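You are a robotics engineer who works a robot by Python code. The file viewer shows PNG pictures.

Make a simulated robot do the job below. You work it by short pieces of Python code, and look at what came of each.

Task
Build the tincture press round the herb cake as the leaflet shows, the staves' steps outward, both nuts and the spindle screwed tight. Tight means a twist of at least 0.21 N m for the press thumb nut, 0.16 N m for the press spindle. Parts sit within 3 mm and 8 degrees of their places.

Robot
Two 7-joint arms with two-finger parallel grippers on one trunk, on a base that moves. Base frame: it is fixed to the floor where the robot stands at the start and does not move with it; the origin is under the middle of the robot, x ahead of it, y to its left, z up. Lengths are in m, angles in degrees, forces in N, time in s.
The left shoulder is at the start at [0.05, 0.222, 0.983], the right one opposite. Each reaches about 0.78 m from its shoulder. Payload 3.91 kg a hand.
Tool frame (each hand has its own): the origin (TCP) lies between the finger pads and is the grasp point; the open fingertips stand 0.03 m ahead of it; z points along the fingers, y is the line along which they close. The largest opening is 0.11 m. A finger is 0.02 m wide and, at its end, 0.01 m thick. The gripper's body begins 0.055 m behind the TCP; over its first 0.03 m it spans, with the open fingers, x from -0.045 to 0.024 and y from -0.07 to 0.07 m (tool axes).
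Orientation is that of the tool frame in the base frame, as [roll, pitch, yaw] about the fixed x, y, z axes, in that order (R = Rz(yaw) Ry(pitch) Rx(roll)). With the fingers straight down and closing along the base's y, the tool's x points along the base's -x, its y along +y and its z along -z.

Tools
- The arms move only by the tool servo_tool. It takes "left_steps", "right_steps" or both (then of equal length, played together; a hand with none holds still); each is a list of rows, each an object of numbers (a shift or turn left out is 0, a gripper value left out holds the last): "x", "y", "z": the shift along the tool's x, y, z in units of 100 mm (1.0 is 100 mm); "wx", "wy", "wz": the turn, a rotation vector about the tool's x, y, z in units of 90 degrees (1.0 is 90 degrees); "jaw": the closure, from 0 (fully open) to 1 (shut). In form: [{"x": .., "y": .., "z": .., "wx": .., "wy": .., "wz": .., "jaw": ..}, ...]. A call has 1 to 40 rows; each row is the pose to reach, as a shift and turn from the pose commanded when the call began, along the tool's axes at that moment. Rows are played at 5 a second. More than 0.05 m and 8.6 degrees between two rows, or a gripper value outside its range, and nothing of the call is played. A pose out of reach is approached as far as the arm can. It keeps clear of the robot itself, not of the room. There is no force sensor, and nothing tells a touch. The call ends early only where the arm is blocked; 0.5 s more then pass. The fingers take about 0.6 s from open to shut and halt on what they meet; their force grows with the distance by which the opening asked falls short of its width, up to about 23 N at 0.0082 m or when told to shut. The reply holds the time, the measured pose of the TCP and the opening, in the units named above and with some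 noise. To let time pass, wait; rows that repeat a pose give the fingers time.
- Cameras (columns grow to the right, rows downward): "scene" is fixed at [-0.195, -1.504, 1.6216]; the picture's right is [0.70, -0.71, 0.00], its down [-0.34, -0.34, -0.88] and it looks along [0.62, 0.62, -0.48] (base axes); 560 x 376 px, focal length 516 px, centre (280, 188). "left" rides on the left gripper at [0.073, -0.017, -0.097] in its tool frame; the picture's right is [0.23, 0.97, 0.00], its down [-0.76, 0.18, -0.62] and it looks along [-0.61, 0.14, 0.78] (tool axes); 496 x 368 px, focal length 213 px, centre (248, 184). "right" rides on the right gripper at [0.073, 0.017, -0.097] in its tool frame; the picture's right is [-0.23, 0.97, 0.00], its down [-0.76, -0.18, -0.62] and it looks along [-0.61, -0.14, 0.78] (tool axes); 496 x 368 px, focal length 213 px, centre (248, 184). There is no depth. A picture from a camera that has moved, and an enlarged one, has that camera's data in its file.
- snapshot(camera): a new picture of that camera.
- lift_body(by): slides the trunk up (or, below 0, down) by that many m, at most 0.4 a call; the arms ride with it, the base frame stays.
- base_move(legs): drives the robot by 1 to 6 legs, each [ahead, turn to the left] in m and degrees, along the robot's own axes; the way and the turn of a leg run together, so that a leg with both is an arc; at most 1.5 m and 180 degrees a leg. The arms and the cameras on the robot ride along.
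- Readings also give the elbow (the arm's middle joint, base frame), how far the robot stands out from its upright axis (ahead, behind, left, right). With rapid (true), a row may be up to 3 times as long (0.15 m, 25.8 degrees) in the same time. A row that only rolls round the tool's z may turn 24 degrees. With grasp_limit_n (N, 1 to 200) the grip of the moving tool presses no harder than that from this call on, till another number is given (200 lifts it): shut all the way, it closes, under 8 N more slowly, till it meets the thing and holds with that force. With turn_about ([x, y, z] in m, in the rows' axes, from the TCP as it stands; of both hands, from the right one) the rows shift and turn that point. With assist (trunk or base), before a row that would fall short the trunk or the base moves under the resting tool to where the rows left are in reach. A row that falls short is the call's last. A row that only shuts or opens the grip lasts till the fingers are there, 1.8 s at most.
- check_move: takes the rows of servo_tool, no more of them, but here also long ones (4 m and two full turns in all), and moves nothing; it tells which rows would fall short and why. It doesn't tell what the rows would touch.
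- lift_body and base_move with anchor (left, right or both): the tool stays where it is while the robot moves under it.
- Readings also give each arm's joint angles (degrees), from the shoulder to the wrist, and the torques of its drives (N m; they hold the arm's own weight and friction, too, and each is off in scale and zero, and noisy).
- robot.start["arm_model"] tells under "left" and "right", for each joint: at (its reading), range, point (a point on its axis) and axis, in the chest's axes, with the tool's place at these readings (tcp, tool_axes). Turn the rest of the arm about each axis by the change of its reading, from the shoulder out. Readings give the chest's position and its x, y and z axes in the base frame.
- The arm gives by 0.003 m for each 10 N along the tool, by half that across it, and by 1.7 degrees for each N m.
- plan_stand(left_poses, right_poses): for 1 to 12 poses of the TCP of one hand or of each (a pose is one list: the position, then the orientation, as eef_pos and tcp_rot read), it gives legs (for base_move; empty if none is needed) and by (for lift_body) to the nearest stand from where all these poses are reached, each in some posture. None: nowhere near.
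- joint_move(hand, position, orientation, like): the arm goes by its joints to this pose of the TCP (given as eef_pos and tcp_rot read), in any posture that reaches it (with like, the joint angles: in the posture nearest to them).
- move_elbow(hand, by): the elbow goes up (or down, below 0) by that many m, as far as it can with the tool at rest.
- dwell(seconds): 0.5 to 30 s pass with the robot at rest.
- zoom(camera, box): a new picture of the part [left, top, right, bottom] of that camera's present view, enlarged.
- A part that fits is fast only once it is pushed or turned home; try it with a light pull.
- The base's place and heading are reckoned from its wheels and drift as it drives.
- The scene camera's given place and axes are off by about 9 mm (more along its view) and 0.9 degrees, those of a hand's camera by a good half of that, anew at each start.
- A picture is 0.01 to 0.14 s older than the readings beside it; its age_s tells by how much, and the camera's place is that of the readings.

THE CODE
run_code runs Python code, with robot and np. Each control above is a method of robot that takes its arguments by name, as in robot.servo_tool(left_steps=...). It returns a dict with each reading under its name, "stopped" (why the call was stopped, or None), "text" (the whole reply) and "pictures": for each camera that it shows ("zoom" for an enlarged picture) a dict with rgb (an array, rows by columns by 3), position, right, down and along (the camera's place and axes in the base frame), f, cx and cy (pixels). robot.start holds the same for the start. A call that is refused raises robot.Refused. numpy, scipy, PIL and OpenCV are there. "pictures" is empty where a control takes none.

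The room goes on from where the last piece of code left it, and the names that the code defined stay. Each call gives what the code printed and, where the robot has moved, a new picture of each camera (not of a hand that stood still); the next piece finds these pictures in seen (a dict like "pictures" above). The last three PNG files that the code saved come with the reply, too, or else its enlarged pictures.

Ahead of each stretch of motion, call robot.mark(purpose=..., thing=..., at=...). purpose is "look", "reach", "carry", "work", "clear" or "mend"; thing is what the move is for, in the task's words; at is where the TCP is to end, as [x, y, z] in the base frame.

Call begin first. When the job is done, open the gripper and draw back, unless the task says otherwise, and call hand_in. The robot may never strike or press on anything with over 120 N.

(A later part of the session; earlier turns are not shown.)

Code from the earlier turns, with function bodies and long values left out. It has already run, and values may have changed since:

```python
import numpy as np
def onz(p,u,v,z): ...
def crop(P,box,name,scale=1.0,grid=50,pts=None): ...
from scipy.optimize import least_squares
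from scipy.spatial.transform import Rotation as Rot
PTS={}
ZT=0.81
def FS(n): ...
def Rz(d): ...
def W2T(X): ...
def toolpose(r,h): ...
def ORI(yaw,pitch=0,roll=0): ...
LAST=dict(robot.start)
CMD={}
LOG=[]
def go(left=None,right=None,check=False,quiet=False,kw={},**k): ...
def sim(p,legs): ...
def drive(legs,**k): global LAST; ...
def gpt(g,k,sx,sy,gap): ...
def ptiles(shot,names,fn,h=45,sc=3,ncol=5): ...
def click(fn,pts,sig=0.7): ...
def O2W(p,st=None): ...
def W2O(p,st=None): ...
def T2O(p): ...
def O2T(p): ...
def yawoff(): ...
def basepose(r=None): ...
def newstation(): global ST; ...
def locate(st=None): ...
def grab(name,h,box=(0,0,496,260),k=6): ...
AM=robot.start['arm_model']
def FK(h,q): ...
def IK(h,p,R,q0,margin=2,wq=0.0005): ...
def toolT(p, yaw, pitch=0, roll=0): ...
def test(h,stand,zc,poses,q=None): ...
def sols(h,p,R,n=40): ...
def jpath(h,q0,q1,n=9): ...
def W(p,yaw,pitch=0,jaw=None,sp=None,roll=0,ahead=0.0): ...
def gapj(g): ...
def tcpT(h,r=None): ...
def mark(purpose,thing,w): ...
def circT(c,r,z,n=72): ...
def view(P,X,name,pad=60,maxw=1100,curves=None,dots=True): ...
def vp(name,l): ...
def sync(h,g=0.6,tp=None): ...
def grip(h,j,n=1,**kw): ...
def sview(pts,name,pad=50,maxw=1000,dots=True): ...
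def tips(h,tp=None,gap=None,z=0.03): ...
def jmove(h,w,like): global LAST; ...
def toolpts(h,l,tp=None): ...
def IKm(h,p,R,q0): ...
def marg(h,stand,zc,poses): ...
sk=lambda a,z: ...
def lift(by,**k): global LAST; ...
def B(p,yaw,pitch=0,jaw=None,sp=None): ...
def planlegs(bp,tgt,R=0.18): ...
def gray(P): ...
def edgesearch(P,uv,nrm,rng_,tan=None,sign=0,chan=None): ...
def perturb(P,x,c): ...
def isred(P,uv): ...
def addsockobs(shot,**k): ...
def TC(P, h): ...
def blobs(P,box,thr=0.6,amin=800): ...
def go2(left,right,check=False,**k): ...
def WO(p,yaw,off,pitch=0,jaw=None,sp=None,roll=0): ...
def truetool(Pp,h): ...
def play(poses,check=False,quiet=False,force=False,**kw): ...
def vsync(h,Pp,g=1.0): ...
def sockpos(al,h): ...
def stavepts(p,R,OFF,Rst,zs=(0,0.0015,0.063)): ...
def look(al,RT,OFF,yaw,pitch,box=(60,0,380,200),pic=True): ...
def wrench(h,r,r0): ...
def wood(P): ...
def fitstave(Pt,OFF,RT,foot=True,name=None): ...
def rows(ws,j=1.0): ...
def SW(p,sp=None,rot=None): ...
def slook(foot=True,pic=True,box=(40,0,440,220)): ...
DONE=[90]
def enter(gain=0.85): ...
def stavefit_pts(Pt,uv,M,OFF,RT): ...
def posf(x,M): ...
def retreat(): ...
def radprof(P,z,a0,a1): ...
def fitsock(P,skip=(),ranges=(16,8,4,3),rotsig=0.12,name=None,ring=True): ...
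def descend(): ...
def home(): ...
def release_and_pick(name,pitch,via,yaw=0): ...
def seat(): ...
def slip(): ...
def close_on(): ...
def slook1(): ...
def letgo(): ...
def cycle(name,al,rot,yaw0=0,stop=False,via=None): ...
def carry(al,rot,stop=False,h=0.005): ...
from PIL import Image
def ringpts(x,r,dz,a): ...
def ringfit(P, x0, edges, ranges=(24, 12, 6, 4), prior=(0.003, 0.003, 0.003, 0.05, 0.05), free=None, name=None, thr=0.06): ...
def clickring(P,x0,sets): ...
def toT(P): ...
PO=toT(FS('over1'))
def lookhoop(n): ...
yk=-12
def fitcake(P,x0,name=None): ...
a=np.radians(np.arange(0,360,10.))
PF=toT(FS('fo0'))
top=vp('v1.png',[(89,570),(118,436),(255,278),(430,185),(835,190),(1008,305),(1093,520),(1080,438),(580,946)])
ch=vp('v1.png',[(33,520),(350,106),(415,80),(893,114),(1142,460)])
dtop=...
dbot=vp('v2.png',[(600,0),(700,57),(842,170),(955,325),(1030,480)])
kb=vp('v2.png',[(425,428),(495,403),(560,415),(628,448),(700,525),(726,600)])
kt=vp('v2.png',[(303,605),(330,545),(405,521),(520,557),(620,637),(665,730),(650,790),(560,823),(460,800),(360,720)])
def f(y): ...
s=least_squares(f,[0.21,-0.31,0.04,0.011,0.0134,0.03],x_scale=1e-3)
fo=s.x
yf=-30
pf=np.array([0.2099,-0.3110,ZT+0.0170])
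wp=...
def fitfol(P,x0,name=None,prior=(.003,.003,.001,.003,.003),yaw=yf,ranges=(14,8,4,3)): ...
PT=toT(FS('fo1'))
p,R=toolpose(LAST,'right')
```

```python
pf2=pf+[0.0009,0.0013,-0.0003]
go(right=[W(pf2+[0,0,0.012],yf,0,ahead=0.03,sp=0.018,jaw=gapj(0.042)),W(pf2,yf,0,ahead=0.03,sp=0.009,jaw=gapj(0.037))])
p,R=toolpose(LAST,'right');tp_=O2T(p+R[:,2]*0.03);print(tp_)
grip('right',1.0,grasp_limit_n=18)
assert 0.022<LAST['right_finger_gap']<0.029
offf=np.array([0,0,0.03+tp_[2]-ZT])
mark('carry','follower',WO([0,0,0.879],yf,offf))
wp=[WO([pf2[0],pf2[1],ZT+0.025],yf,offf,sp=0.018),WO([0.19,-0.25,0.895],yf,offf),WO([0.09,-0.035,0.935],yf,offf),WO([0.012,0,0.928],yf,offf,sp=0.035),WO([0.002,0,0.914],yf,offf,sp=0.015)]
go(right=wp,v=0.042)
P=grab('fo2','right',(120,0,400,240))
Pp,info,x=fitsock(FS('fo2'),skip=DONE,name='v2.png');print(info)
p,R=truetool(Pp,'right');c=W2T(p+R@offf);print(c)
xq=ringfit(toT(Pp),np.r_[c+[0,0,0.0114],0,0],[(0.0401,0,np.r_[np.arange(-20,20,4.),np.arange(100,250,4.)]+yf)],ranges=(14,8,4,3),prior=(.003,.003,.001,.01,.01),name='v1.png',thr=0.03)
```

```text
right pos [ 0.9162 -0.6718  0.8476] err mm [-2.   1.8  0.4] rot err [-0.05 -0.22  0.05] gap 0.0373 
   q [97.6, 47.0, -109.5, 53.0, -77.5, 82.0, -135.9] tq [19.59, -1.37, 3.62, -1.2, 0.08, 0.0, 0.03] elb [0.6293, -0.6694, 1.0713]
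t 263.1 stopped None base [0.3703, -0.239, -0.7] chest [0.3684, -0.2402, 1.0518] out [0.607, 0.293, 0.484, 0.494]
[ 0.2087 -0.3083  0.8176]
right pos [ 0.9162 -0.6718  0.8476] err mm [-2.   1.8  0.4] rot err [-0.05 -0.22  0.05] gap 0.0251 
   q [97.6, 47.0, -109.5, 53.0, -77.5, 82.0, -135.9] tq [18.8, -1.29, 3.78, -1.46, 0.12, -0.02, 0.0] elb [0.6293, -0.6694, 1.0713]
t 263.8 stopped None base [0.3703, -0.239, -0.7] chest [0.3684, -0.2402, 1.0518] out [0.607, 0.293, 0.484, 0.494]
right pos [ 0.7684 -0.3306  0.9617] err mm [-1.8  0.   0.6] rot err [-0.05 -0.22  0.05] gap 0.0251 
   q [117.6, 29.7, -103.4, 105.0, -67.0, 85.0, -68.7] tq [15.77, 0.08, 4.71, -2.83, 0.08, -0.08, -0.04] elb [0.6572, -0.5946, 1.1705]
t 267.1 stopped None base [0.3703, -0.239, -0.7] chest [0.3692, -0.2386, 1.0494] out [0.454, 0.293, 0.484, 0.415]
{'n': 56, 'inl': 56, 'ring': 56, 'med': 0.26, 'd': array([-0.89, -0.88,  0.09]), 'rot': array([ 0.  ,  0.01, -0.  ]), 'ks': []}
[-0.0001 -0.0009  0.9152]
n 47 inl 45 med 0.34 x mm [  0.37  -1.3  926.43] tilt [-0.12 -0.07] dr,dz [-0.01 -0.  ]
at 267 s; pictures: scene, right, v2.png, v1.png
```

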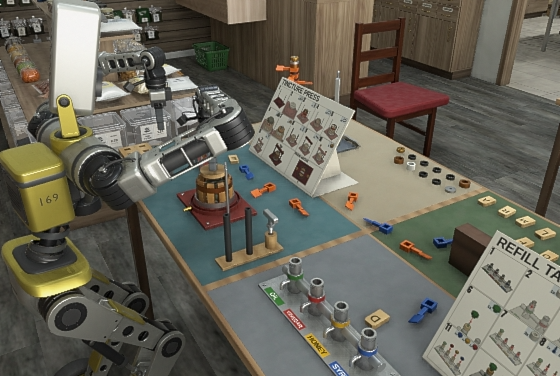

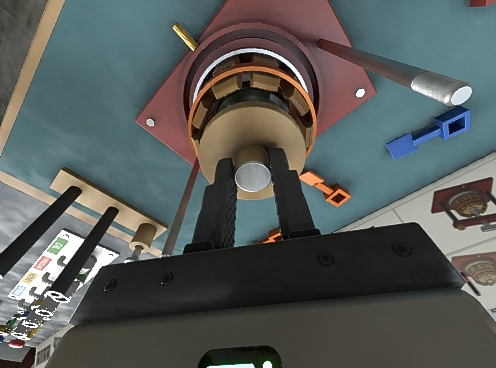

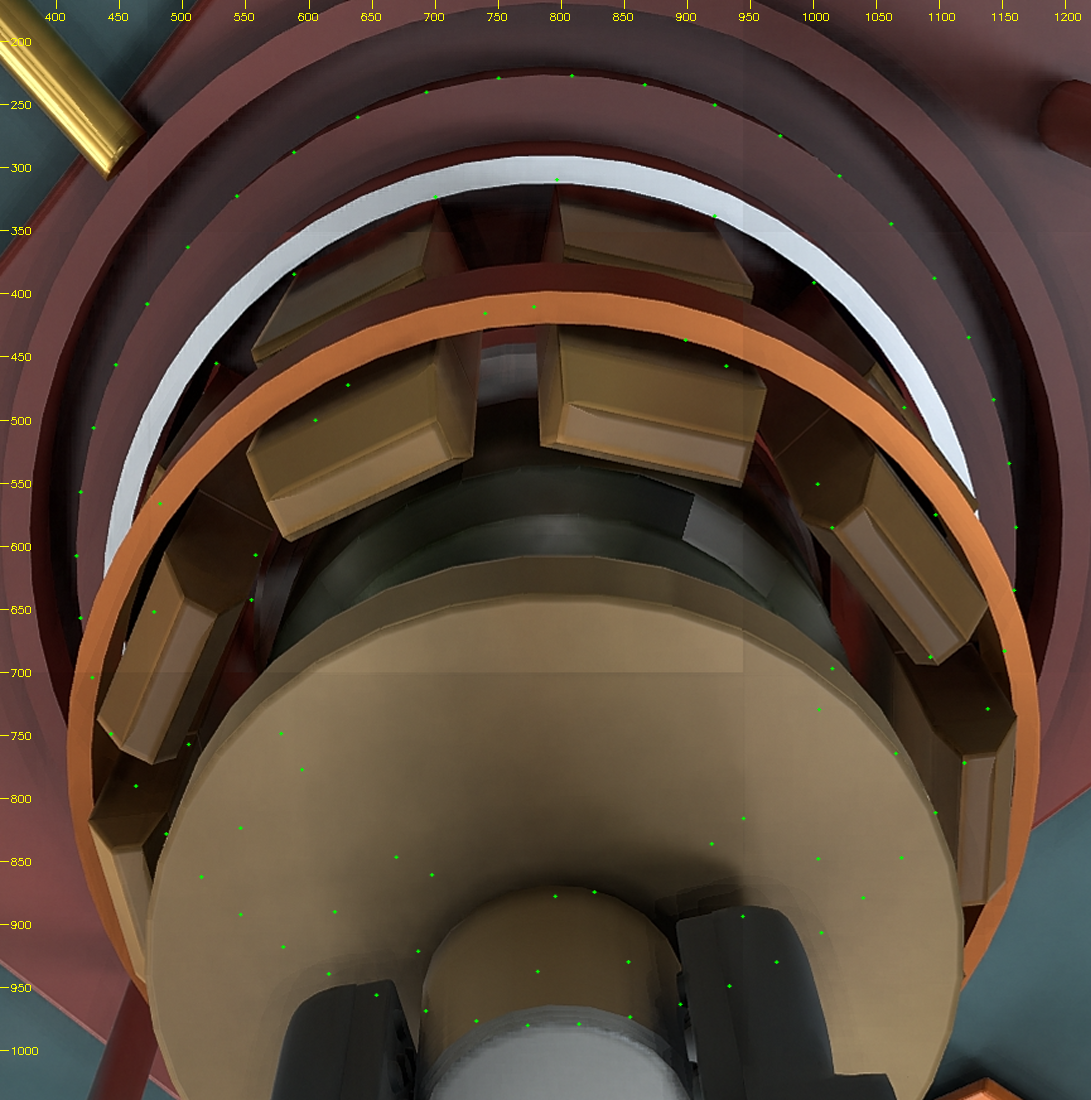

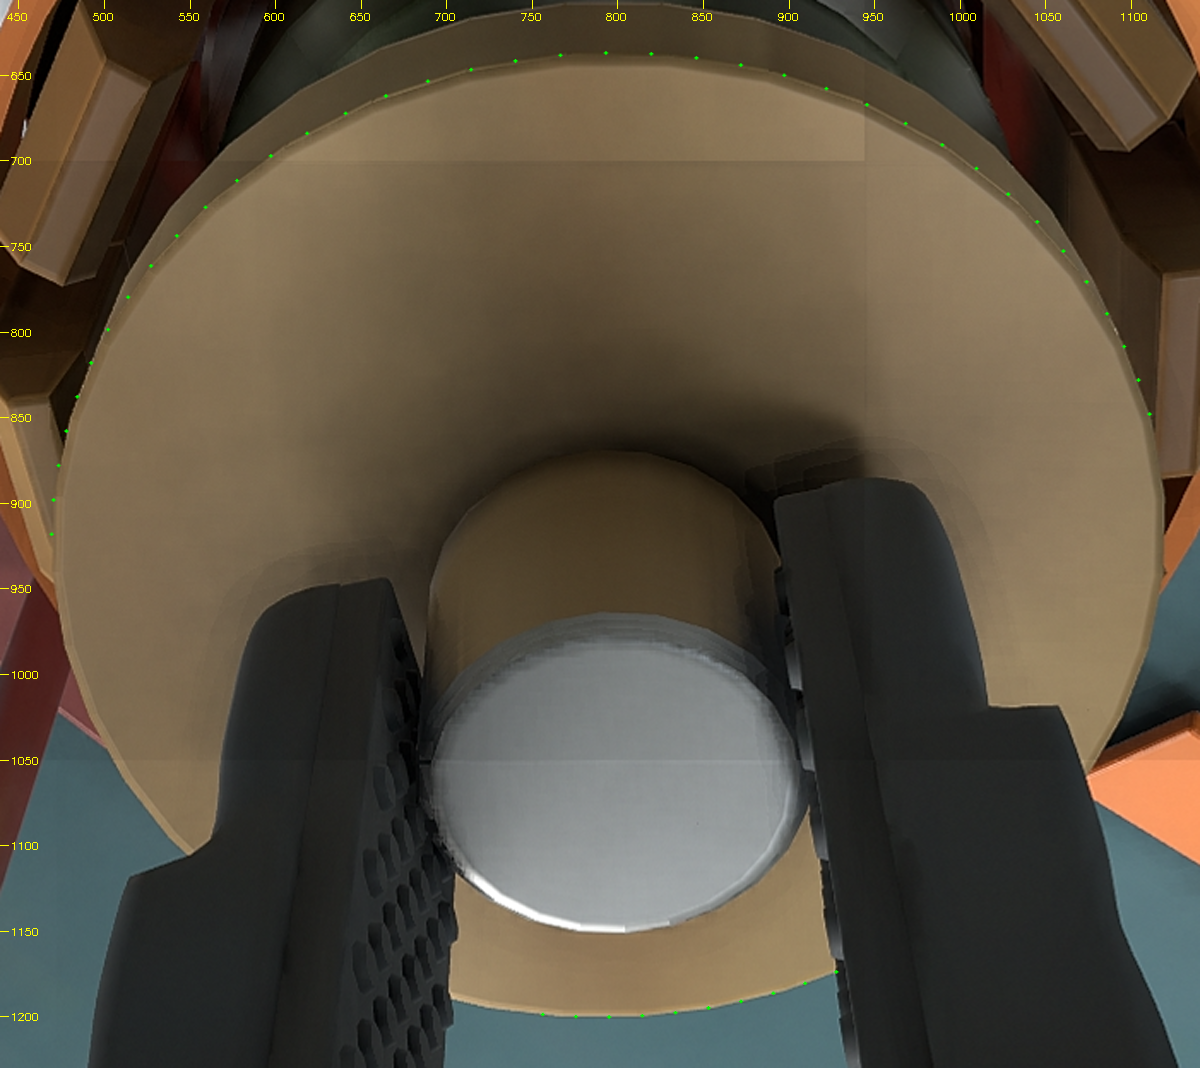

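```python
r0=LAST
corr=np.array([0.0013,0.0011,0])
go(right=[WO(corr+[0,0,0.904],yf,offf,sp=0.008),WO(corr+[0,0,0.886],yf,offf,sp=0.012),WO(corr+[0,0,0.8778],yf,offf,sp=0.006)])
print(wrench('right',LAST,r0))
P=grab('fo3','right',(120,0,400,240))
Pp,info,x=fitsock(FS('fo3'),skip=DONE);print(info)
p,R=truetool(Pp,'right');c=W2T(p+R@offf);print(c)
xq=ringfit(toT(Pp),np.r_[c+[0.0005,-0.0004,0.0112],0,0],[(0.0401,0,np.r_[np.arange(-20,20,4.)]+yf),(0.0125,0.0212,np.arange(-70,70,10.)+yf)],ranges=(6,4,3),prior=(.003,.003,.0003,.003,.003),thr=0.03)
Image.fromarray(P['rgb']).resize((1120,960)).save('v1.png')
```

```text
right pos [ 0.768  -0.3276  0.9252] err mm [-1.7  1.8  0.3] rot err [-0.13 -0.15  0.04] gap 0.0251 
   q [113.8, 29.3, -105.5, 106.6, -71.2, 81.3, -67.1] tq [14.26, -1.02, 4.1, -2.13, -0.08, -0.26, 0.0] elb [0.665, -0.5902, 1.1546]
t 268.4 stopped None base [0.3703, -0.239, -0.7] chest [0.369, -0.2386, 1.0495] out [0.454, 0.293, 0.484, 0.414]
[-0.2  1.8 -4.3]
{'n': 50, 'inl': 50, 'ring': 50, 'med': 0.31, 'd': array([0.01, 0.04, 0.46]), 'rot': array([ 0.01, -0.  ,  0.  ]), 'ks': []}
[0.     0.0014 0.8788]
n 24 inl 23 med 0.29 x mm [  0.75   0.66 889.9 ] tilt [0.09 0.04] dr,dz [-0.04 -0.04 -0.04  0.03]
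at 268 s; pictures: scene, right, v1.png
```

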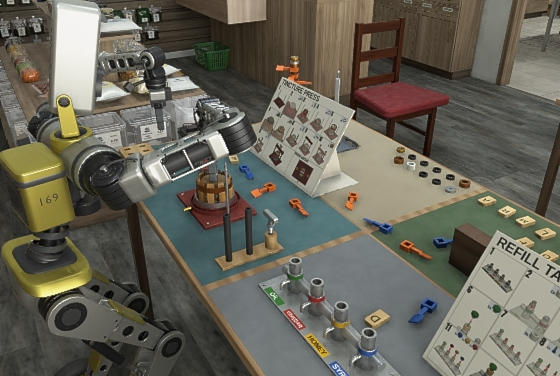

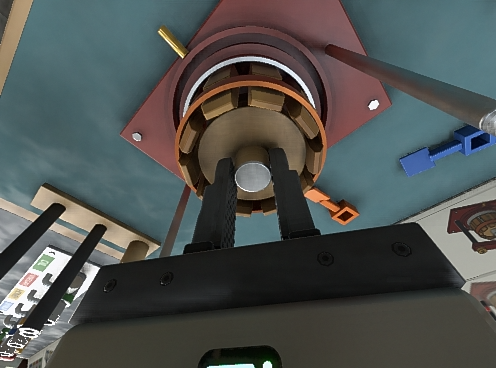

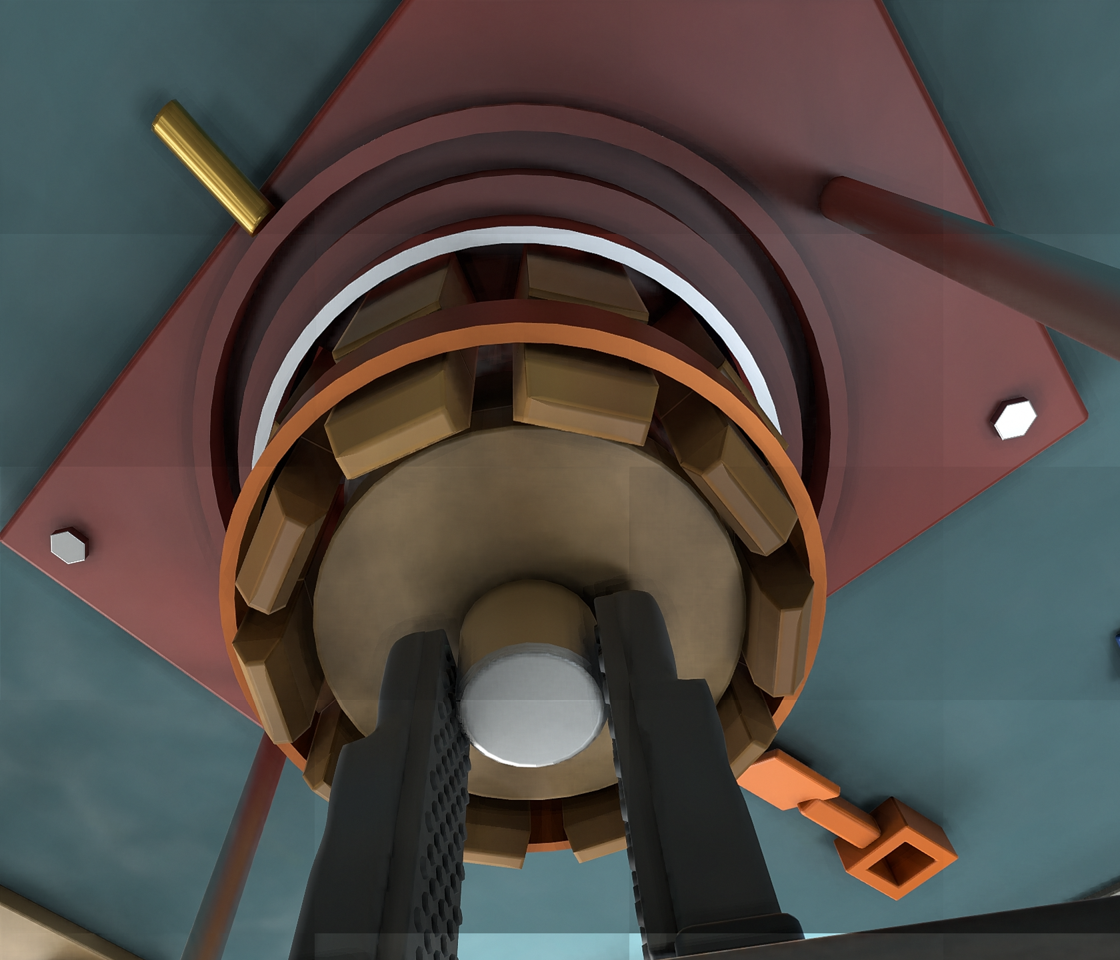

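```python
mark('clear','follower',CMD['right'])
grip('right',gapj(0.038))
P=grab('fo4','right',(120,0,400,240))
Pp,info,x=fitsock(FS('fo4'),skip=DONE)
xq=ringfit(toT(Pp),xq[:5],[(0.0401,0,np.r_[np.arange(-20,20,4.)]+yf),(0.0125,0.0212,np.arange(-70,70,10.)+yf)],ranges=(8,4,3),prior=(.0005,.0005,.003,.003,.003),thr=0.03)
print([ (j['range'],np.round(j['point'],3)) for j in robot.start['arm_model']['left']['joints']] if 'joints' in robot.start['arm_model']['left'] else robot.start['arm_model']['left'])
print(robot.start['chest position'])
for st in [(-0.409,0.015,10),(-0.385,0.17,-20),(-0.39,0.15,-30),(-0.385,0.2,-10)]:
  for zc in(1.0,1.05,1.1,1.15,1.2):
    R_=marg('right',st,zc,[([-0.09,-0.285,0.94],-20,0),([-0.09,-0.285,1.06],-20,0),([0,0.092,1.135],-20,0),([0,-0.092,1.135],-20,0),([0,-0.092,0.95],-20,0),([0.033,-0.285,0.92],-20,0),([0,0,1.1],-20,0)])
    L_=marg('left',st,zc,[([0.085,0.335,0.835],0,0),([0,0,1.03],0,0),([0.355,0.504,0.835],15,20),([0.398,0.38,0.835],5,20),([0,0.092,1.02],0,0),([0,-0.092,1.02],-20,0)])
    print(st,zc,'R',R_,' | L',L_)
```

```text
right pos [ 0.7699 -0.3284  0.9236] err mm [ 0.2  1.  -1.3] rot err [-0.13 -0.15  0.04] gap 0.0383 
   q [113.6, 29.3, -105.7, 106.7, -71.4, 81.1, -67.0] tq [15.94, -0.08, 4.62, -1.7, 0.07, -0.07, -0.02] elb [0.6627, -0.5946, 1.1531]
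t 269.0 stopped None base [0.3703, -0.239, -0.7] chest [0.3692, -0.2386, 1.0494] out [0.454, 0.293, 0.484, 0.414]
n 24 inl 23 med 0.22 x mm [  0.97   0.46 889.69] tilt [0.16 0.07] dr,dz [-0.03 -0.03 -0.03  0.03]
{'at': [131.96, 11.44, -79.41, 75.22, -51.33, 115.16, -103.22], 'range': [[-66.0, 170.0], [-23.0, 147.0], [-147.0, 147.0], [2.0, 144.0], [-164.0, 164.0], [-115.0, 115.0], [-172.0, 172.0]], 'point': [[0.05, 0.1578, 0.0], [0.05, 0.2222, 0.0], [0.1151, 0.24, 0.0585], [0.2673, 0.262, 0.2004], [0.3004, 0.1896, 0.2509], [0.341, 0.0171, 0.3342], [0.341, 0.017, 0.2792]], 'axis': [[0.0, -1.0, 0.0], [-0.6686, 0.0, 0.7436], [-0.7288, -0.1984, -0.6553], [0.6843, -0.1801, -0.7066], [-0.2073, 0.8809, -0.4254], [0.9734, 0.2291, 0.0], [-0.0001, 0.0002, 1.0]], 'slides': [False, False, False, False, False, False, False], 'tcp': [0.341, 0.017, 0.1442], 'tool_axes': [[-1.0, -0.0004, -0.0001], [-0.0004, 1.0, -0.0002], [0.0001, -0.0002, -1.0]]}
[-0.0008, 0.0004, 0.9827]
(-0.409, 0.015, 10) 1.0 R 6:1 6:-9 6:8 6:7 6:23 6:13 6:14  | L 7:18 2:17 7:-99 7:-99 6:21 2:-1
(-0.409, 0.015, 10) 1.05 R 4:8 6:-6 6:15 6:12 6:27 6:19 6:19  | L 7:18 2:19 7:-99 7:-99 6:25 2:1
(-0.409, 0.015, 10) 1.1 R 4:6 6:-1 6:20 6:16 4:26 6:26 6:23  | L 7:18 2:20 7:-99 7:-99 6:29 2:2
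(-0.409, 0.015, 10) 1.15 R 4:6 6:6 6:24 6:20 4:26 6:33 6:27  | L 7:17 2:21 7:-99 7:-99 6:32 2:3
(-0.409, 0.015, 10) 1.2 R 4:8 4:7 6:28 6:24 4:27 4:35 6:30  | L 7:14 2:21 7:-99 7:-99 6:35 2:3
(-0.385, 0.17, -20) 1.0 R 6:17 6:7 6:8 6:7 6:25 7:17 6:13  | L 6:26 6:20 7:14 7:-99 6:22 2:5
(-0.385, 0.17, -20) 1.05 R 6:21 6:11 6:15 6:13 6:28 7:19 6:19  | L 4:29 6:24 7:14 7:-99 6:26 2:9
(-0.385, 0.17, -20) 1.1 R 6:26 6:15 6:20 6:18 6:32 7:20 6:23  | L 4:30 6:28 7:12 7:-99 6:30 2:11
(-0.385, 0.17, -20) 1.15 R 7:29 6:19 6:25 6:22 6:35 7:20 6:27  | L 4:34 2:31 7:5 7:-99 6:33 2:12
(-0.385, 0.17, -20) 1.2 R 7:29 6:24 2:26 6:26 6:39 7:19 6:30  | L 4:39 2:31 7:-99 7:-99 4:35 2:12
(-0.39, 0.15, -30) 1.0 R 6:21 6:11 2:-6 6:4 6:25 7:12 6:11  | L 6:20 6:20 7:13 7:9 6:19 6:19
(-0.39, 0.15, -30) 1.05 R 6:25 6:15 2:3 6:12 6:29 7:14 6:17  | L 4:22 6:25 7:14 7:9 6:23 6:24
(-0.39, 0.15, -30) 1.1 R 7:28 6:19 2:7 6:18 6:32 7:15 2:22  | L 4:24 6:28 7:13 7:7 6:27 6:27
(-0.39, 0.15, -30) 1.15 R 7:29 6:23 2:9 6:22 6:35 7:15 2:23  | L 4:28 6:32 7:9 7:-99 4:24 6:31
(-0.39, 0.15, -30) 1.2 R 7:29 6:28 2:10 6:26 2:36 7:14 2:24  | L 4:33 6:35 7:0 7:-99 4:23 2:31
(-0.385, 0.2, -10) 1.0 R 6:7 6:0 6:10 6:6 6:21 7:17 6:12  | L 6:31 2:6 7:-99 4:-99 6:22 2:-99
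(-0.385, 0.2, -10) 1.05 R 6:13 6:2 6:16 6:11 6:25 7:18 6:17  | L 6:35 2:9 7:-99 4:-99 6:26 2:-99
(-0.385, 0.2, -10) 1.1 R 6:21 6:5 6:21 6:15 6:29 7:18 6:21  | L 6:39 2:10 7:-99 4:-99 2:29 2:-99
(-0.385, 0.2, -10) 1.15 R 7:24 6:11 6:25 6:19 6:33 7:18 6:25  | L 3:40 2:11 7:-99 4:-99 2:30 2:-20
(-0.385, 0.2, -10) 1.2 R 7:24 6:18 6:29 6:22 4:38 7:18 6:29  | L 3:39 2:12 7:-99 4:-99 2:30 2:-16
at 269 s; pictures: scene, right, 2841_zoom.png, 2842_zoom.png, 2843_zoom.png
```

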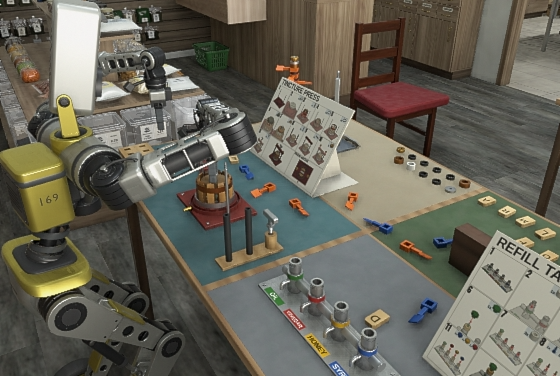

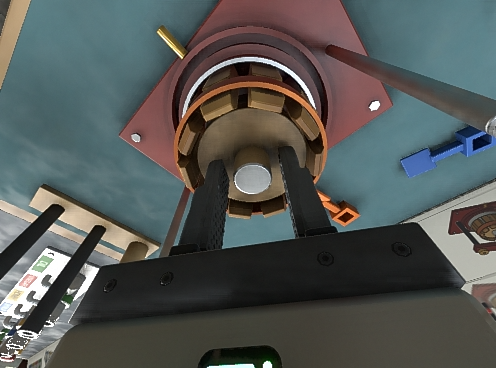

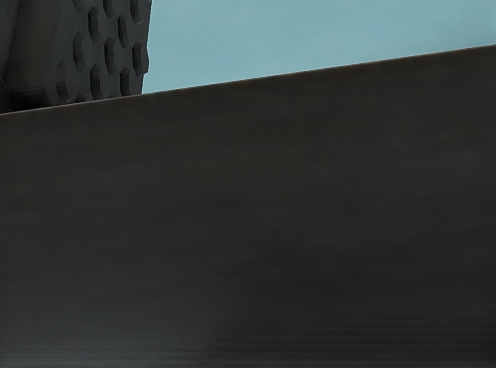

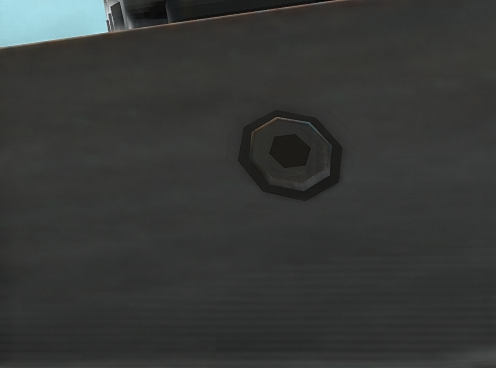

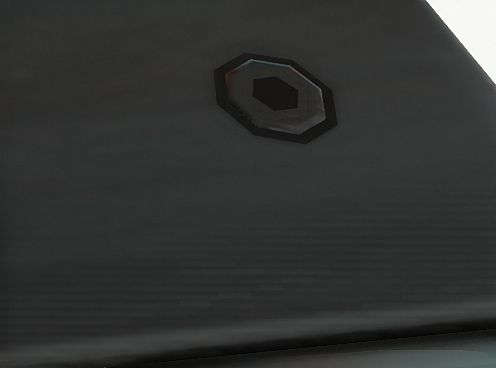

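```python
def IKn(h,p,R,q0):
    rg=np.array(AM[h]['range']);mid=rg.mean(1);hw=(rg[:,1]-rg[:,0])/2;hw[6]=1000;q=np.array(q0,float)
    for it in range(40):
        pp,RR,pts,axs=FK(h,q);e=np.r_[p-pp,0.2*Rot.from_matrix(R@RR.T).as_rotvec()]
        J=np.vstack([np.cross(axs,pp-pts).T,0.2*axs.T]);Ji=J.T@np.linalg.inv(J@J.T+1e-5*np.eye(6))
        m=hw-np.abs(q-mid);gr=-np.sign(q-mid)*np.exp(-np.maximum(m,-5)/12)*0.2
        dq=Ji@e+(np.eye(7)-Ji@J)@gr*(it<32);dq*=min(1,0.3/np.abs(dq).max());q=q+np.degrees(dq)
    m=hw-np.abs(q-mid);return q,(m.min() if np.linalg.norm(e)<1e-3 else -99),int(np.argmin(m))+1
def marg2(h,stand,zc,poses):
    out=[]
    for p,yaw,pitch in poses:
        pc=Rz(-stand[2])@(np.array(p)-[stand[0],stand[1],zc]);y=yaw-stand[2]
        q,m,j=IKn(h,pc,ORI(y,pitch),[110,35,-100,100,-75,88,-110+(y if h=='left' else -y)]);out.append('%d:%d(%d)'%(j,m,q[6]))
    return ' '.join(out)
for st in [(-0.39,0.15,-30),(-0.39,0.12,-30),(-0.39,0.12,-25),(-0.39,0.10,-35),(-0.39,0.15,-25),(-0.39,0.08,-30)]:
  for zc in(1.06,1.11):
    R_=marg2('right',st,zc,[([-0.09,-0.285,1.06],-20,0),([0,0.092,1.12],-20,0),([0,0.092,0.94],-20,0),([0,-0.092,1.12],-20,0),([0,0,1.1],-20,0)])
    L_=marg2('left',st,zc,[([0.085,0.335,0.835],0,0),([0.352,0.502,0.835],15,25),([0.394,0.378,0.835],10,25),([0,0.092,1.02],0,0),([0,-0.092,1.02],-20,0),([-0.012,-0.092,1.02],-20,25)])
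    print(st,zc,'R',R_,' | L',L_)
```

```text
(-0.39, 0.15, -30) 1.06 R 6:17(-150) 2:5(-120) 2:10(-105) 6:15(-136) 6:18(-124)  | L 4:22(-120) 3:40(-150) 3:43(-146) 6:24(-82) 6:24(-106) 2:31(-87)
(-0.39, 0.15, -30) 1.11 R 6:21(-147) 2:8(-114) 2:10(-103) 6:20(-131) 2:22(-119)  | L 4:25(-119) 3:39(-150) 4:39(-147) 4:27(-79) 6:28(-103) 2:31(-82)
(-0.39, 0.12, -30) 1.06 R 6:18(-145) 2:0(-119) 2:5(-103) 6:16(-132) 2:16(-121)  | L 4:23(-126) 3:40(-157) 4:41(-151) 6:22(-83) 6:25(-104) 6:31(-85)
(-0.39, 0.12, -30) 1.11 R 6:22(-142) 2:3(-113) 2:5(-101) 6:21(-127) 2:18(-116)  | L 4:25(-125) 3:39(-158) 4:37(-152) 4:22(-80) 6:29(-101) 6:33(-80)
(-0.39, 0.12, -25) 1.06 R 6:17(-142) 2:7(-114) 2:11(-99) 6:16(-128) 6:19(-117)  | L 4:26(-125) 4:41(-158) 4:31(-155) 6:24(-86) 6:25(-108) 2:30(-88)
(-0.39, 0.12, -25) 1.11 R 6:20(-139) 2:9(-109) 2:11(-97) 6:21(-123) 6:23(-113)  | L 4:28(-124) 4:37(-160) 4:25(-158) 4:27(-83) 6:28(-105) 2:30(-83)
(-0.39, 0.1, -35) 1.06 R 6:20(-145) 2:-11(-124) 2:-3(-107) 6:15(-134) 2:6(-124)  | L 4:22(-132) 3:37(-161) 3:41(-152) 6:18(-80) 6:25(-99) 6:30(-81)
(-0.39, 0.1, -35) 1.11 R 6:24(-141) 2:-6(-117) 2:-3(-104) 2:20(-129) 2:9(-119)  | L 4:24(-131) 3:36(-163) 3:40(-153) 4:15(-78) 6:29(-96) 4:30(-76)
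(-0.39, 0.15, -25) 1.06 R 6:16(-147) 2:12(-115) 2:16(-101) 6:16(-132) 6:19(-120)  | L 4:26(-120) 3:42(-151) 4:34(-151) 6:25(-85) 2:21(-110) 2:25(-90)
(-0.39, 0.15, -25) 1.11 R 6:19(-144) 2:14(-110) 2:16(-99) 6:21(-127) 6:23(-115)  | L 4:28(-119) 3:42(-152) 4:28(-153) 6:29(-82) 2:23(-107) 2:25(-85)
(-0.39, 0.08, -30) 1.06 R 6:19(-138) 2:-8(-119) 2:-1(-102) 6:16(-128) 2:10(-118)  | L 4:25(-134) 4:38(-167) 4:37(-159) 6:19(-85) 6:26(-102) 6:31(-83)
(-0.39, 0.08, -30) 1.11 R 6:23(-135) 2:-4(-112) 2:-1(-100) 6:21(-123) 2:12(-114)  | L 4:27(-133) 4:33(-170) 4:31(-161) 4:17(-82) 6:29(-99) 4:30(-78)
at 269 s; pictures: none, as the robot has not moved
```

```python
wp=[W([0.002,0.0,0.965],yf,sp=0.025),W([0.045,-0.035,1.02],-28),W([0.057,-0.15,1.035],-25)]
mark('clear','follower',wp[-1])
go(right=wp)
P=grab('fo5','right',(120,0,496,240));Image.fromarray(P['rgb']).resize((1128,720)).save('v1.png')
bp=basepose();tgt=(-0.388,0.15,-25)
def res(x): return np.array(sim2(bp,[[x[0],-62],[x[1],0],[x[2],tgt[2]-(bp[2]-62)]])[:2])-tgt[:2]
def sim2(p,legs):
    x,y,h=p
    for d,t in legs:
        for i in range(50):
            h+=t/100;x+=d/50*np.cos(np.radians(h));y+=d/50*np.sin(np.radians(h));h+=t/100
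    return x,y,h
for d0 in(-0.08,-0.12,-0.16):
    s=least_squares(lambda y:res([d0,*y]),[-0.2,0.2]);legs=[[d0,-62],[float(s.x[0]),0],[float(s.x[1]),float(tgt[2]-(bp[2]-62))]];print(legs,sim(bp,legs))
for r in LOG:
    if 'cut short' in r['text']: print(r['text'][:400]);print()
```

```text
right pos [ 0.7954 -0.4872  1.0354] err mm [-1.1  1.   0.4] rot err [ 0.05 -0.28  0.15] gap 0.0383 
   q [123.8, 49.9, -102.0, 97.1, -67.0, 101.2, -98.1] tq [15.23, -3.34, 4.38, -2.08, 0.07, 0.02, 0.02] elb [0.5876, -0.681, 1.1603]
t 270.9 stopped None base [0.3703, -0.239, -0.7] chest [0.3693, -0.2385, 1.0491] out [0.48, 0.293, 0.484, 0.504]
[[-0.08, -62], [-0.6002942442318289, 0], [0.5950548422845242, 27.048404737723153]] [(np.float64(-0.48), np.float64(0.044), np.float64(-52.0)), (np.float64(-0.849), np.float64(0.517), np.float64(-52.0)), (np.float64(-0.388), np.float64(0.15), np.float64(-25.0))]
[[-0.12, -62], [-0.6491909617632114, 0], [0.6796992457792728, 27.048404737723153]] [(np.float64(-0.516), np.float64(0.058), np.float64(-52.0)), (np.float64(-0.915), np.float64(0.569), np.float64(-52.0)), (np.float64(-0.388), np.float64(0.15), np.float64(-25.0))]
[[-0.16, -62], [-0.6980876784875623, 0], [0.7643436339607094, 27.048404737723153]] [(np.float64(-0.551), np.float64(0.071), np.float64(-52.0)), (np.float64(-0.98), np.float64(0.622), np.float64(-52.0)), (np.float64(-0.388), np.float64(0.15), np.float64(-25.0))]
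time: 10.8
left_eef_pos: [1.1792, 0.5871, 1.2011]
left_tcp_rot: [-179.7, 39.9, 163.0]
left_finger_gap: 0.11
left_joint angles: [150.4, 29.2, -90.2, 92.2, -71.3, 98.7, -115.5]
left_joint torques: [7.5, 0.09, 3.13, -3.45, -0.5, -0.32, 0.05]
left_elbow: [1.0655, 0.8832, 1.2188]
right_eef_pos: [1.034, 0.1696, 1.249]
right_tcp_rot: [179.6, 34.9, 112.5]
right_finger_gap: 0.1103
right_joint angles: [-5.0

time: 21.5
left_eef_pos: [1.7576, -1.0344, 1.2002]
left_tcp_rot: [-179.7, 39.8, 71.0]
left_finger_gap: 0.11
left_joint angles: [150.4, 29.2, -90.1, 92.2, -71.3, 98.7, -115.5]
left_joint torques: [7.72, -0.03, 3.32, -3.22, -0.52, -0.32, 0.05]
left_elbow: [2.0607, -0.9295, 1.2185]
right_eef_pos: [1.3471, -0.8739, 1.2483]
right_tcp_rot: [179.6, 34.9, 20.4]
right_finger_gap: 0.1103
right_joint angles:

time: 27.0
left_eef_pos: [1.1709, -0.6991, 1.2]
left_tcp_rot: [-179.7, 39.8, -32.0]
left_finger_gap: 0.11
left_joint angles: [150.3, 29.1, -90.1, 92.2, -71.4, 98.7, -115.5]
left_joint torques: [7.31, 0.03, 3.34, -3.59, -0.47, -0.33, 0.01]
left_elbow: [1.2051, -1.0151, 1.2187]
right_eef_pos: [1.4197, -0.3335, 1.249]
right_tcp_rot: [179.7, 34.8, -82.6]
right_finger_gap: 0.1103
right_joint angles: [-

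time: 76.7
left_eef_pos: [0.7634, 0.5167, 1.0898]
left_tcp_rot: [179.7, -0.2, -18.5]
left_finger_gap: 0.0789
left_joint angles: [141.9, 41.3, -109.5, 104.6, -49.5, 97.6, -121.0]
left_joint torques: [9.4, -1.56, 4.42, -2.89, -0.02, -0.06, 0.04]
left_elbow: [0.8368, 0.2415, 1.2314]
right_eef_pos: [0.87, 0.7843, 1.0945]
right_tcp_rot: [-180.0, 0.1, -88.3]
right_finger_gap: 0.0025
right_joint angles: 

time: 85.0
left_eef_pos: [0.2195, -0.3844, 1.0892]
left_tcp_rot: [179.7, -0.1, 73.8]
left_finger_gap: 0.0789
left_joint angles: [141.9, 41.3, -109.4, 104.6, -49.5, 97.6, -121.0]
left_joint torques: [9.43, -1.51, 4.51, -3.02, -0.02, -0.06, 0.02]
left_elbow: [0.4897, -0.2962, 1.229]
right_eef_pos: [-0.0543, -0.2896, 1.0949]
right_tcp_rot: [180.0, 0.0, 4.1]
right_finger_gap: 0.0025
right_joint angles

time: 90.5
left_eef_pos: [0.7307, -0.0744, 1.0886]
left_tcp_rot: [179.7, -0.2, 179.2]
left_finger_gap: 0.0789
left_joint angles: [141.9, 41.4, -109.4, 104.6, -49.6, 97.7, -121.0]
left_joint torques: [8.97, -1.72, 4.51, -3.45, 0.09, 0.07, -0.02]
left_elbow: [0.5757, 0.1628, 1.2327]
right_eef_pos: [0.7091, -0.3621, 1.095]
right_tcp_rot: [-179.8, 0.0, 109.4]
right_finger_gap: 0.0025
right_joint angle
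at 271 s; pictures: scene, right, v1.png
```

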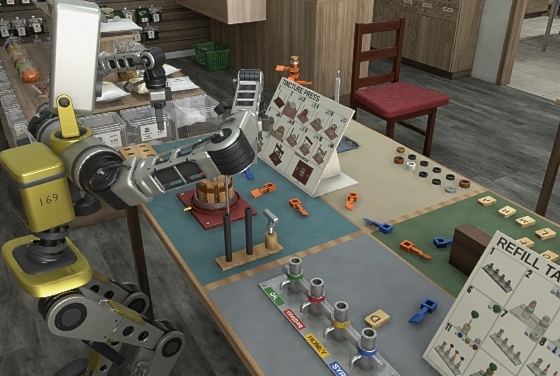

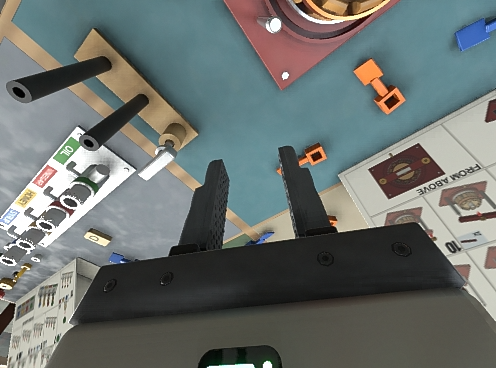

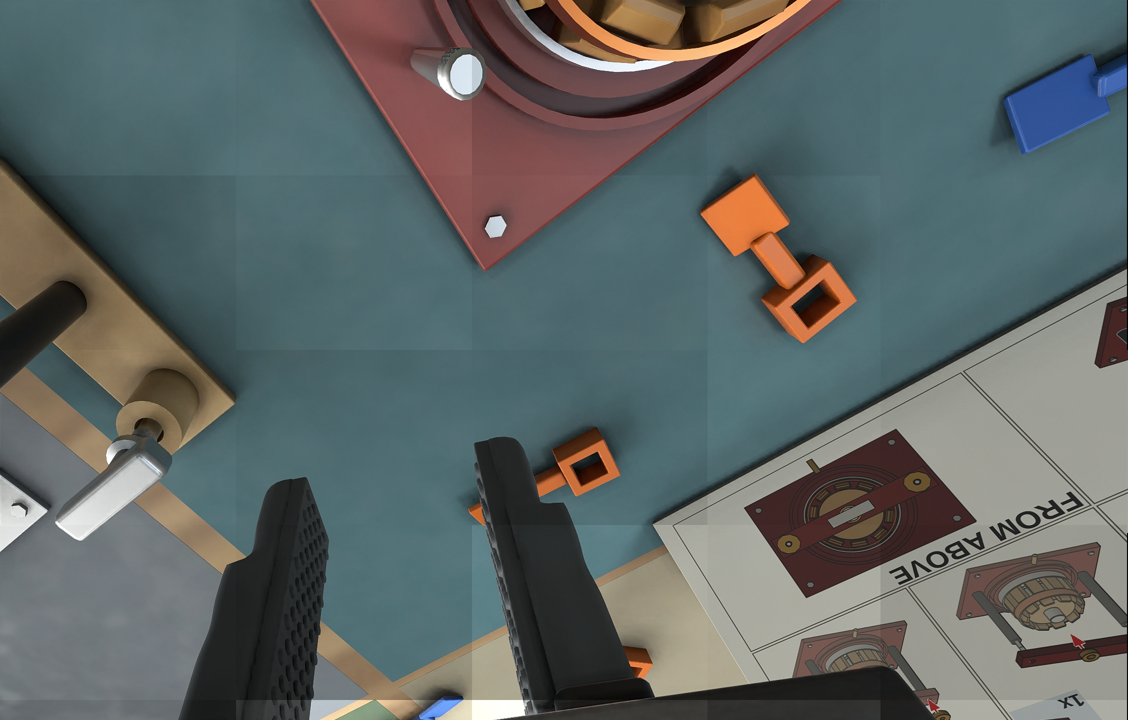

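```python
grab('sl0','right',(0,20,220,200))
grab('cb0','left',(200,130,400,230))
s=least_squares(lambda y:np.array(sim2(bp,[[-0.03,-85],[y[0],0],[y[1],tgt[2]-(bp[2]-85)]])[:2])-tgt[:2],[-0.2,0.2])
legs=[[-0.03,-85],[float(s.x[0]),0],[float(s.x[1]),float(tgt[2]-(bp[2]-85))]];print(legs,sim(bp,legs))
mark('reach','sleeve',W([-0.09,-0.285,0.94],-60))
lift(0.05)
drive(legs);print(LAST['text'][-500:]);print(basepose(),tcpT('right'),tcpT('left'))
newstation()
```

```text
[[-0.03, -85], [-0.2601724145043917, 0], [0.17860489690245562, 50.048404737723146]] [(np.float64(-0.432), np.float64(0.031), np.float64(-75.0)), (np.float64(-0.499), np.float64(0.283), np.float64(-75.0)), (np.float64(-0.388), np.float64(0.15), np.float64(-25.0))]
left pos [ 0.7473 -0.0702  1.0682] err mm [0. 0. 0.] rot err [0. 0. 0.] gap 0.0502 
   q [116.2, 46.5, -89.9, 110.8, -66.1, 101.2, -138.6] tq [10.6, -1.59, 5.38, -2.02, 0.11, 0.11, -0.03] elb [0.6192, 0.1807, 1.1959]
right pos [ 0.7965 -0.4885  1.0833] err mm [0. 0. 0.] rot err [0. 0. 0.] gap 0.0383 
   q [124.2, 49.7, -102.6, 97.1, -66.9, 101.0, -98.1] tq [15.21, -3.82, 4.67, -2.61, 0.17, 0.02, 0.0] elb [0.5902, -0.6783, 1.2124]
t 272.1 stopped None base [0.3703, -0.239, -0.7] chest [0.369, -0.2396, 1.0987] out [0.481, 0.293, 0.483, 0.504]
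left pos [ 0.8246 -0.1681  1.0707] err mm [0. 0. 0.] rot err [0. 0. 0.] gap 0.0502 
   q [116.2, 46.4, -89.7, 110.6, -66.0, 101.4, -138.6] tq [10.66, -1.45, 5.18, -1.8, 0.03, 0.05, 0.0] elb [0.8522, 0.1106, 1.1948]
right pos [ 0.6452 -0.5494  1.086 ] err mm [0. 0. 0.] rot err [0. 0. 0.] gap 0.0383 
   q [124.1, 49.6, -102.4, 96.9, -66.8, 101.2, -98.1] tq [14.61, -2.84, 4.52, -2.03, 0.13, -0.07, -0.02] elb [0.3686, -0.6001, 1.2124]
t 280.0 stopped None base [0.4124, -0.1103, -32.3] chest [0.4138, -0.1125, 1.0998] out [0.481, 0.293, 0.483, 0.504]
right_tcp_rot: [-180.0, 0.1, 112.6]
right_finger_gap: 0.0383
right_joint angles: [124.1, 49.6, -102.4, 96.9, -66.8, 101.2, -98.1]
right_joint torques: [14.61, -2.84, 4.52, -2.03, 0.13, -0.07, -0.02]
right_elbow: [0.3686, -0.6001, 1.2124]
trunk travel left (down, up): [-0.341, 0.141]
robot x, y, heading: [0.4124, -0.1103, -32.3]
stands out: [0.481, 0.293, 0.483, 0.504]
chest position: [0.4138, -0.1125, 1.0998]
chest axes: [[0.8422, -0.5392, -0.0002], [0.5392, 0.8422, 0.0], [0.0002, -0.0001, 1.0]]
(np.float64(-0.38851772069907853), np.float64(0.1485461472184809), np.float64(-21.983598860410513)) [-0.0804 -0.2381  1.086 ] [0.0255 0.1698 1.0707]
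at 280 s; pictures: scene, right, left, 2891_zoom.png, 2892_zoom.png, 2893_zoom.png
```

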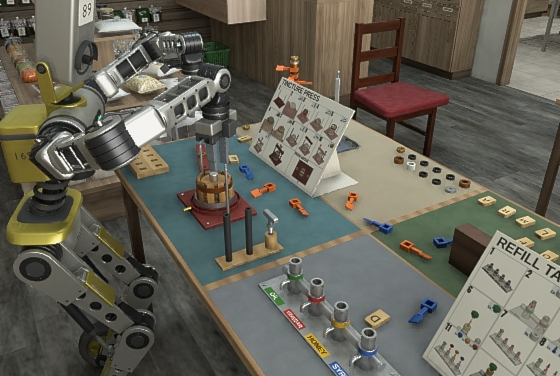

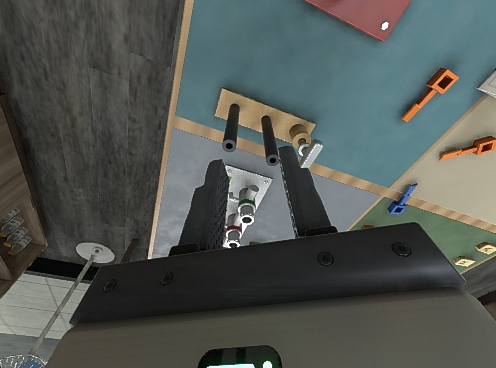

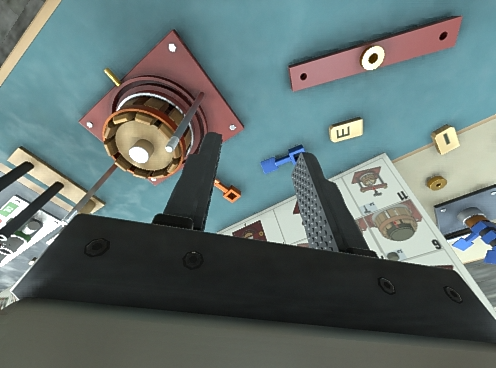

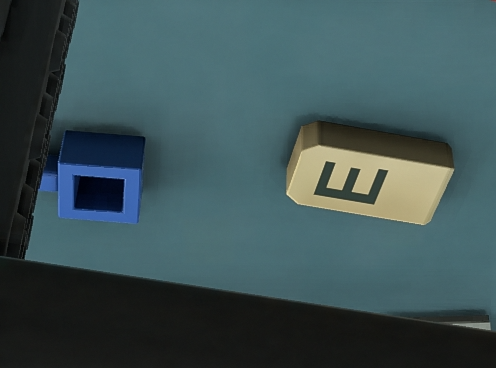

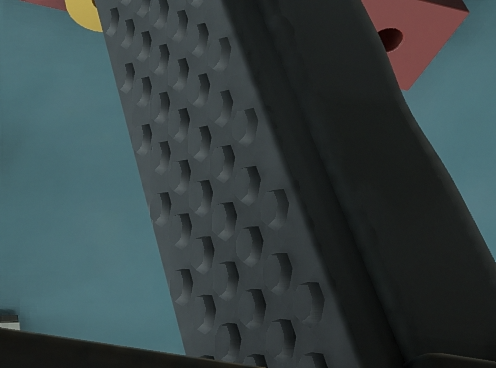

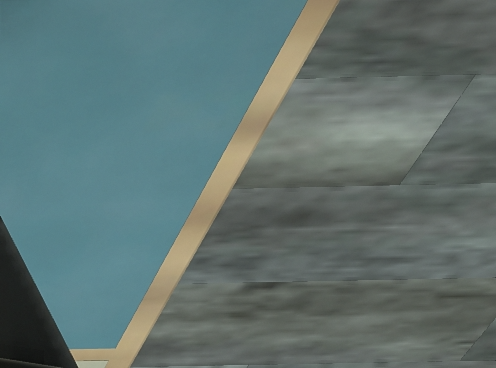

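```python
grab('L7a','left',(0,0,496,230));grab('R7a','right',(150,0,496,230))
ptiles('L7a',['b++','b-+','b--','rod+','nutB'],'t1.png',h=60,sc=2)
ptiles('R7a',['b+-','slv1','slv2','T_teal_f-','T_grey_f+'],'t2.png',h=60,sc=2)
```

```text
at 280 s; pictures: t1.png, t2.png
```

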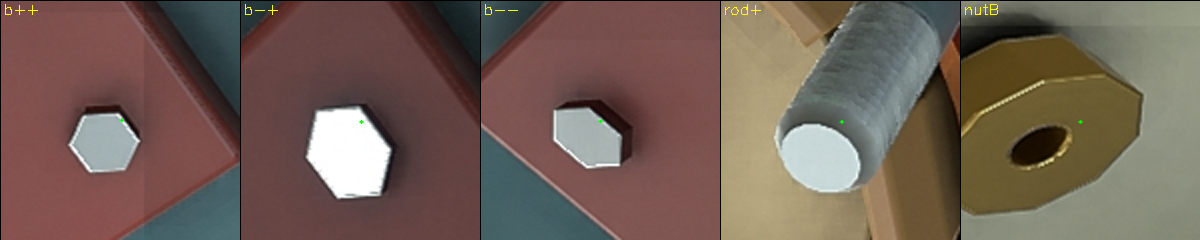

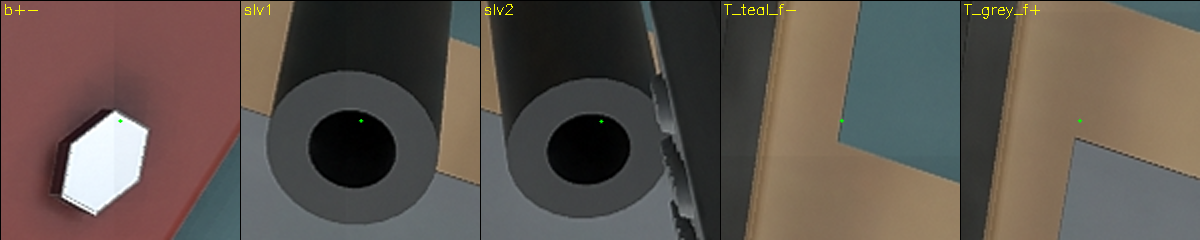

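```python
click('t1.png',[(104,142),(349,152),(587,137),(821,157),(1041,147)])
click('t2.png',[(105,162),(352,148),(588,149),(838,143),(1075,138)])
locate()
PR=toT(FS('R7a'));PL=toT(FS('L7a'));PS=toT(FS('sl0'))
print(W2T(PTS['slv1']),W2T(PTS['slv2']),W2T(PTS['rod+']),W2T(PTS['rod-']))
crop(PS,[0,0,1320,1080],'v1.png',0.9)
crop(PL,[1680,40,2850,600],'v2.png',1.0)
```

```text
STA [-0.0824 -0.0119 -0.0759] rms 0.64 max 2.4 base [ -0.3901   0.1503 -21.7362]
[-0.0902 -0.2852  0.9465] [-0.0301 -0.2852  0.9465] [0.0001 0.092  0.9883] [-0.0001 -0.0921  0.9884]
at 280 s; pictures: v1.png, v2.png
```

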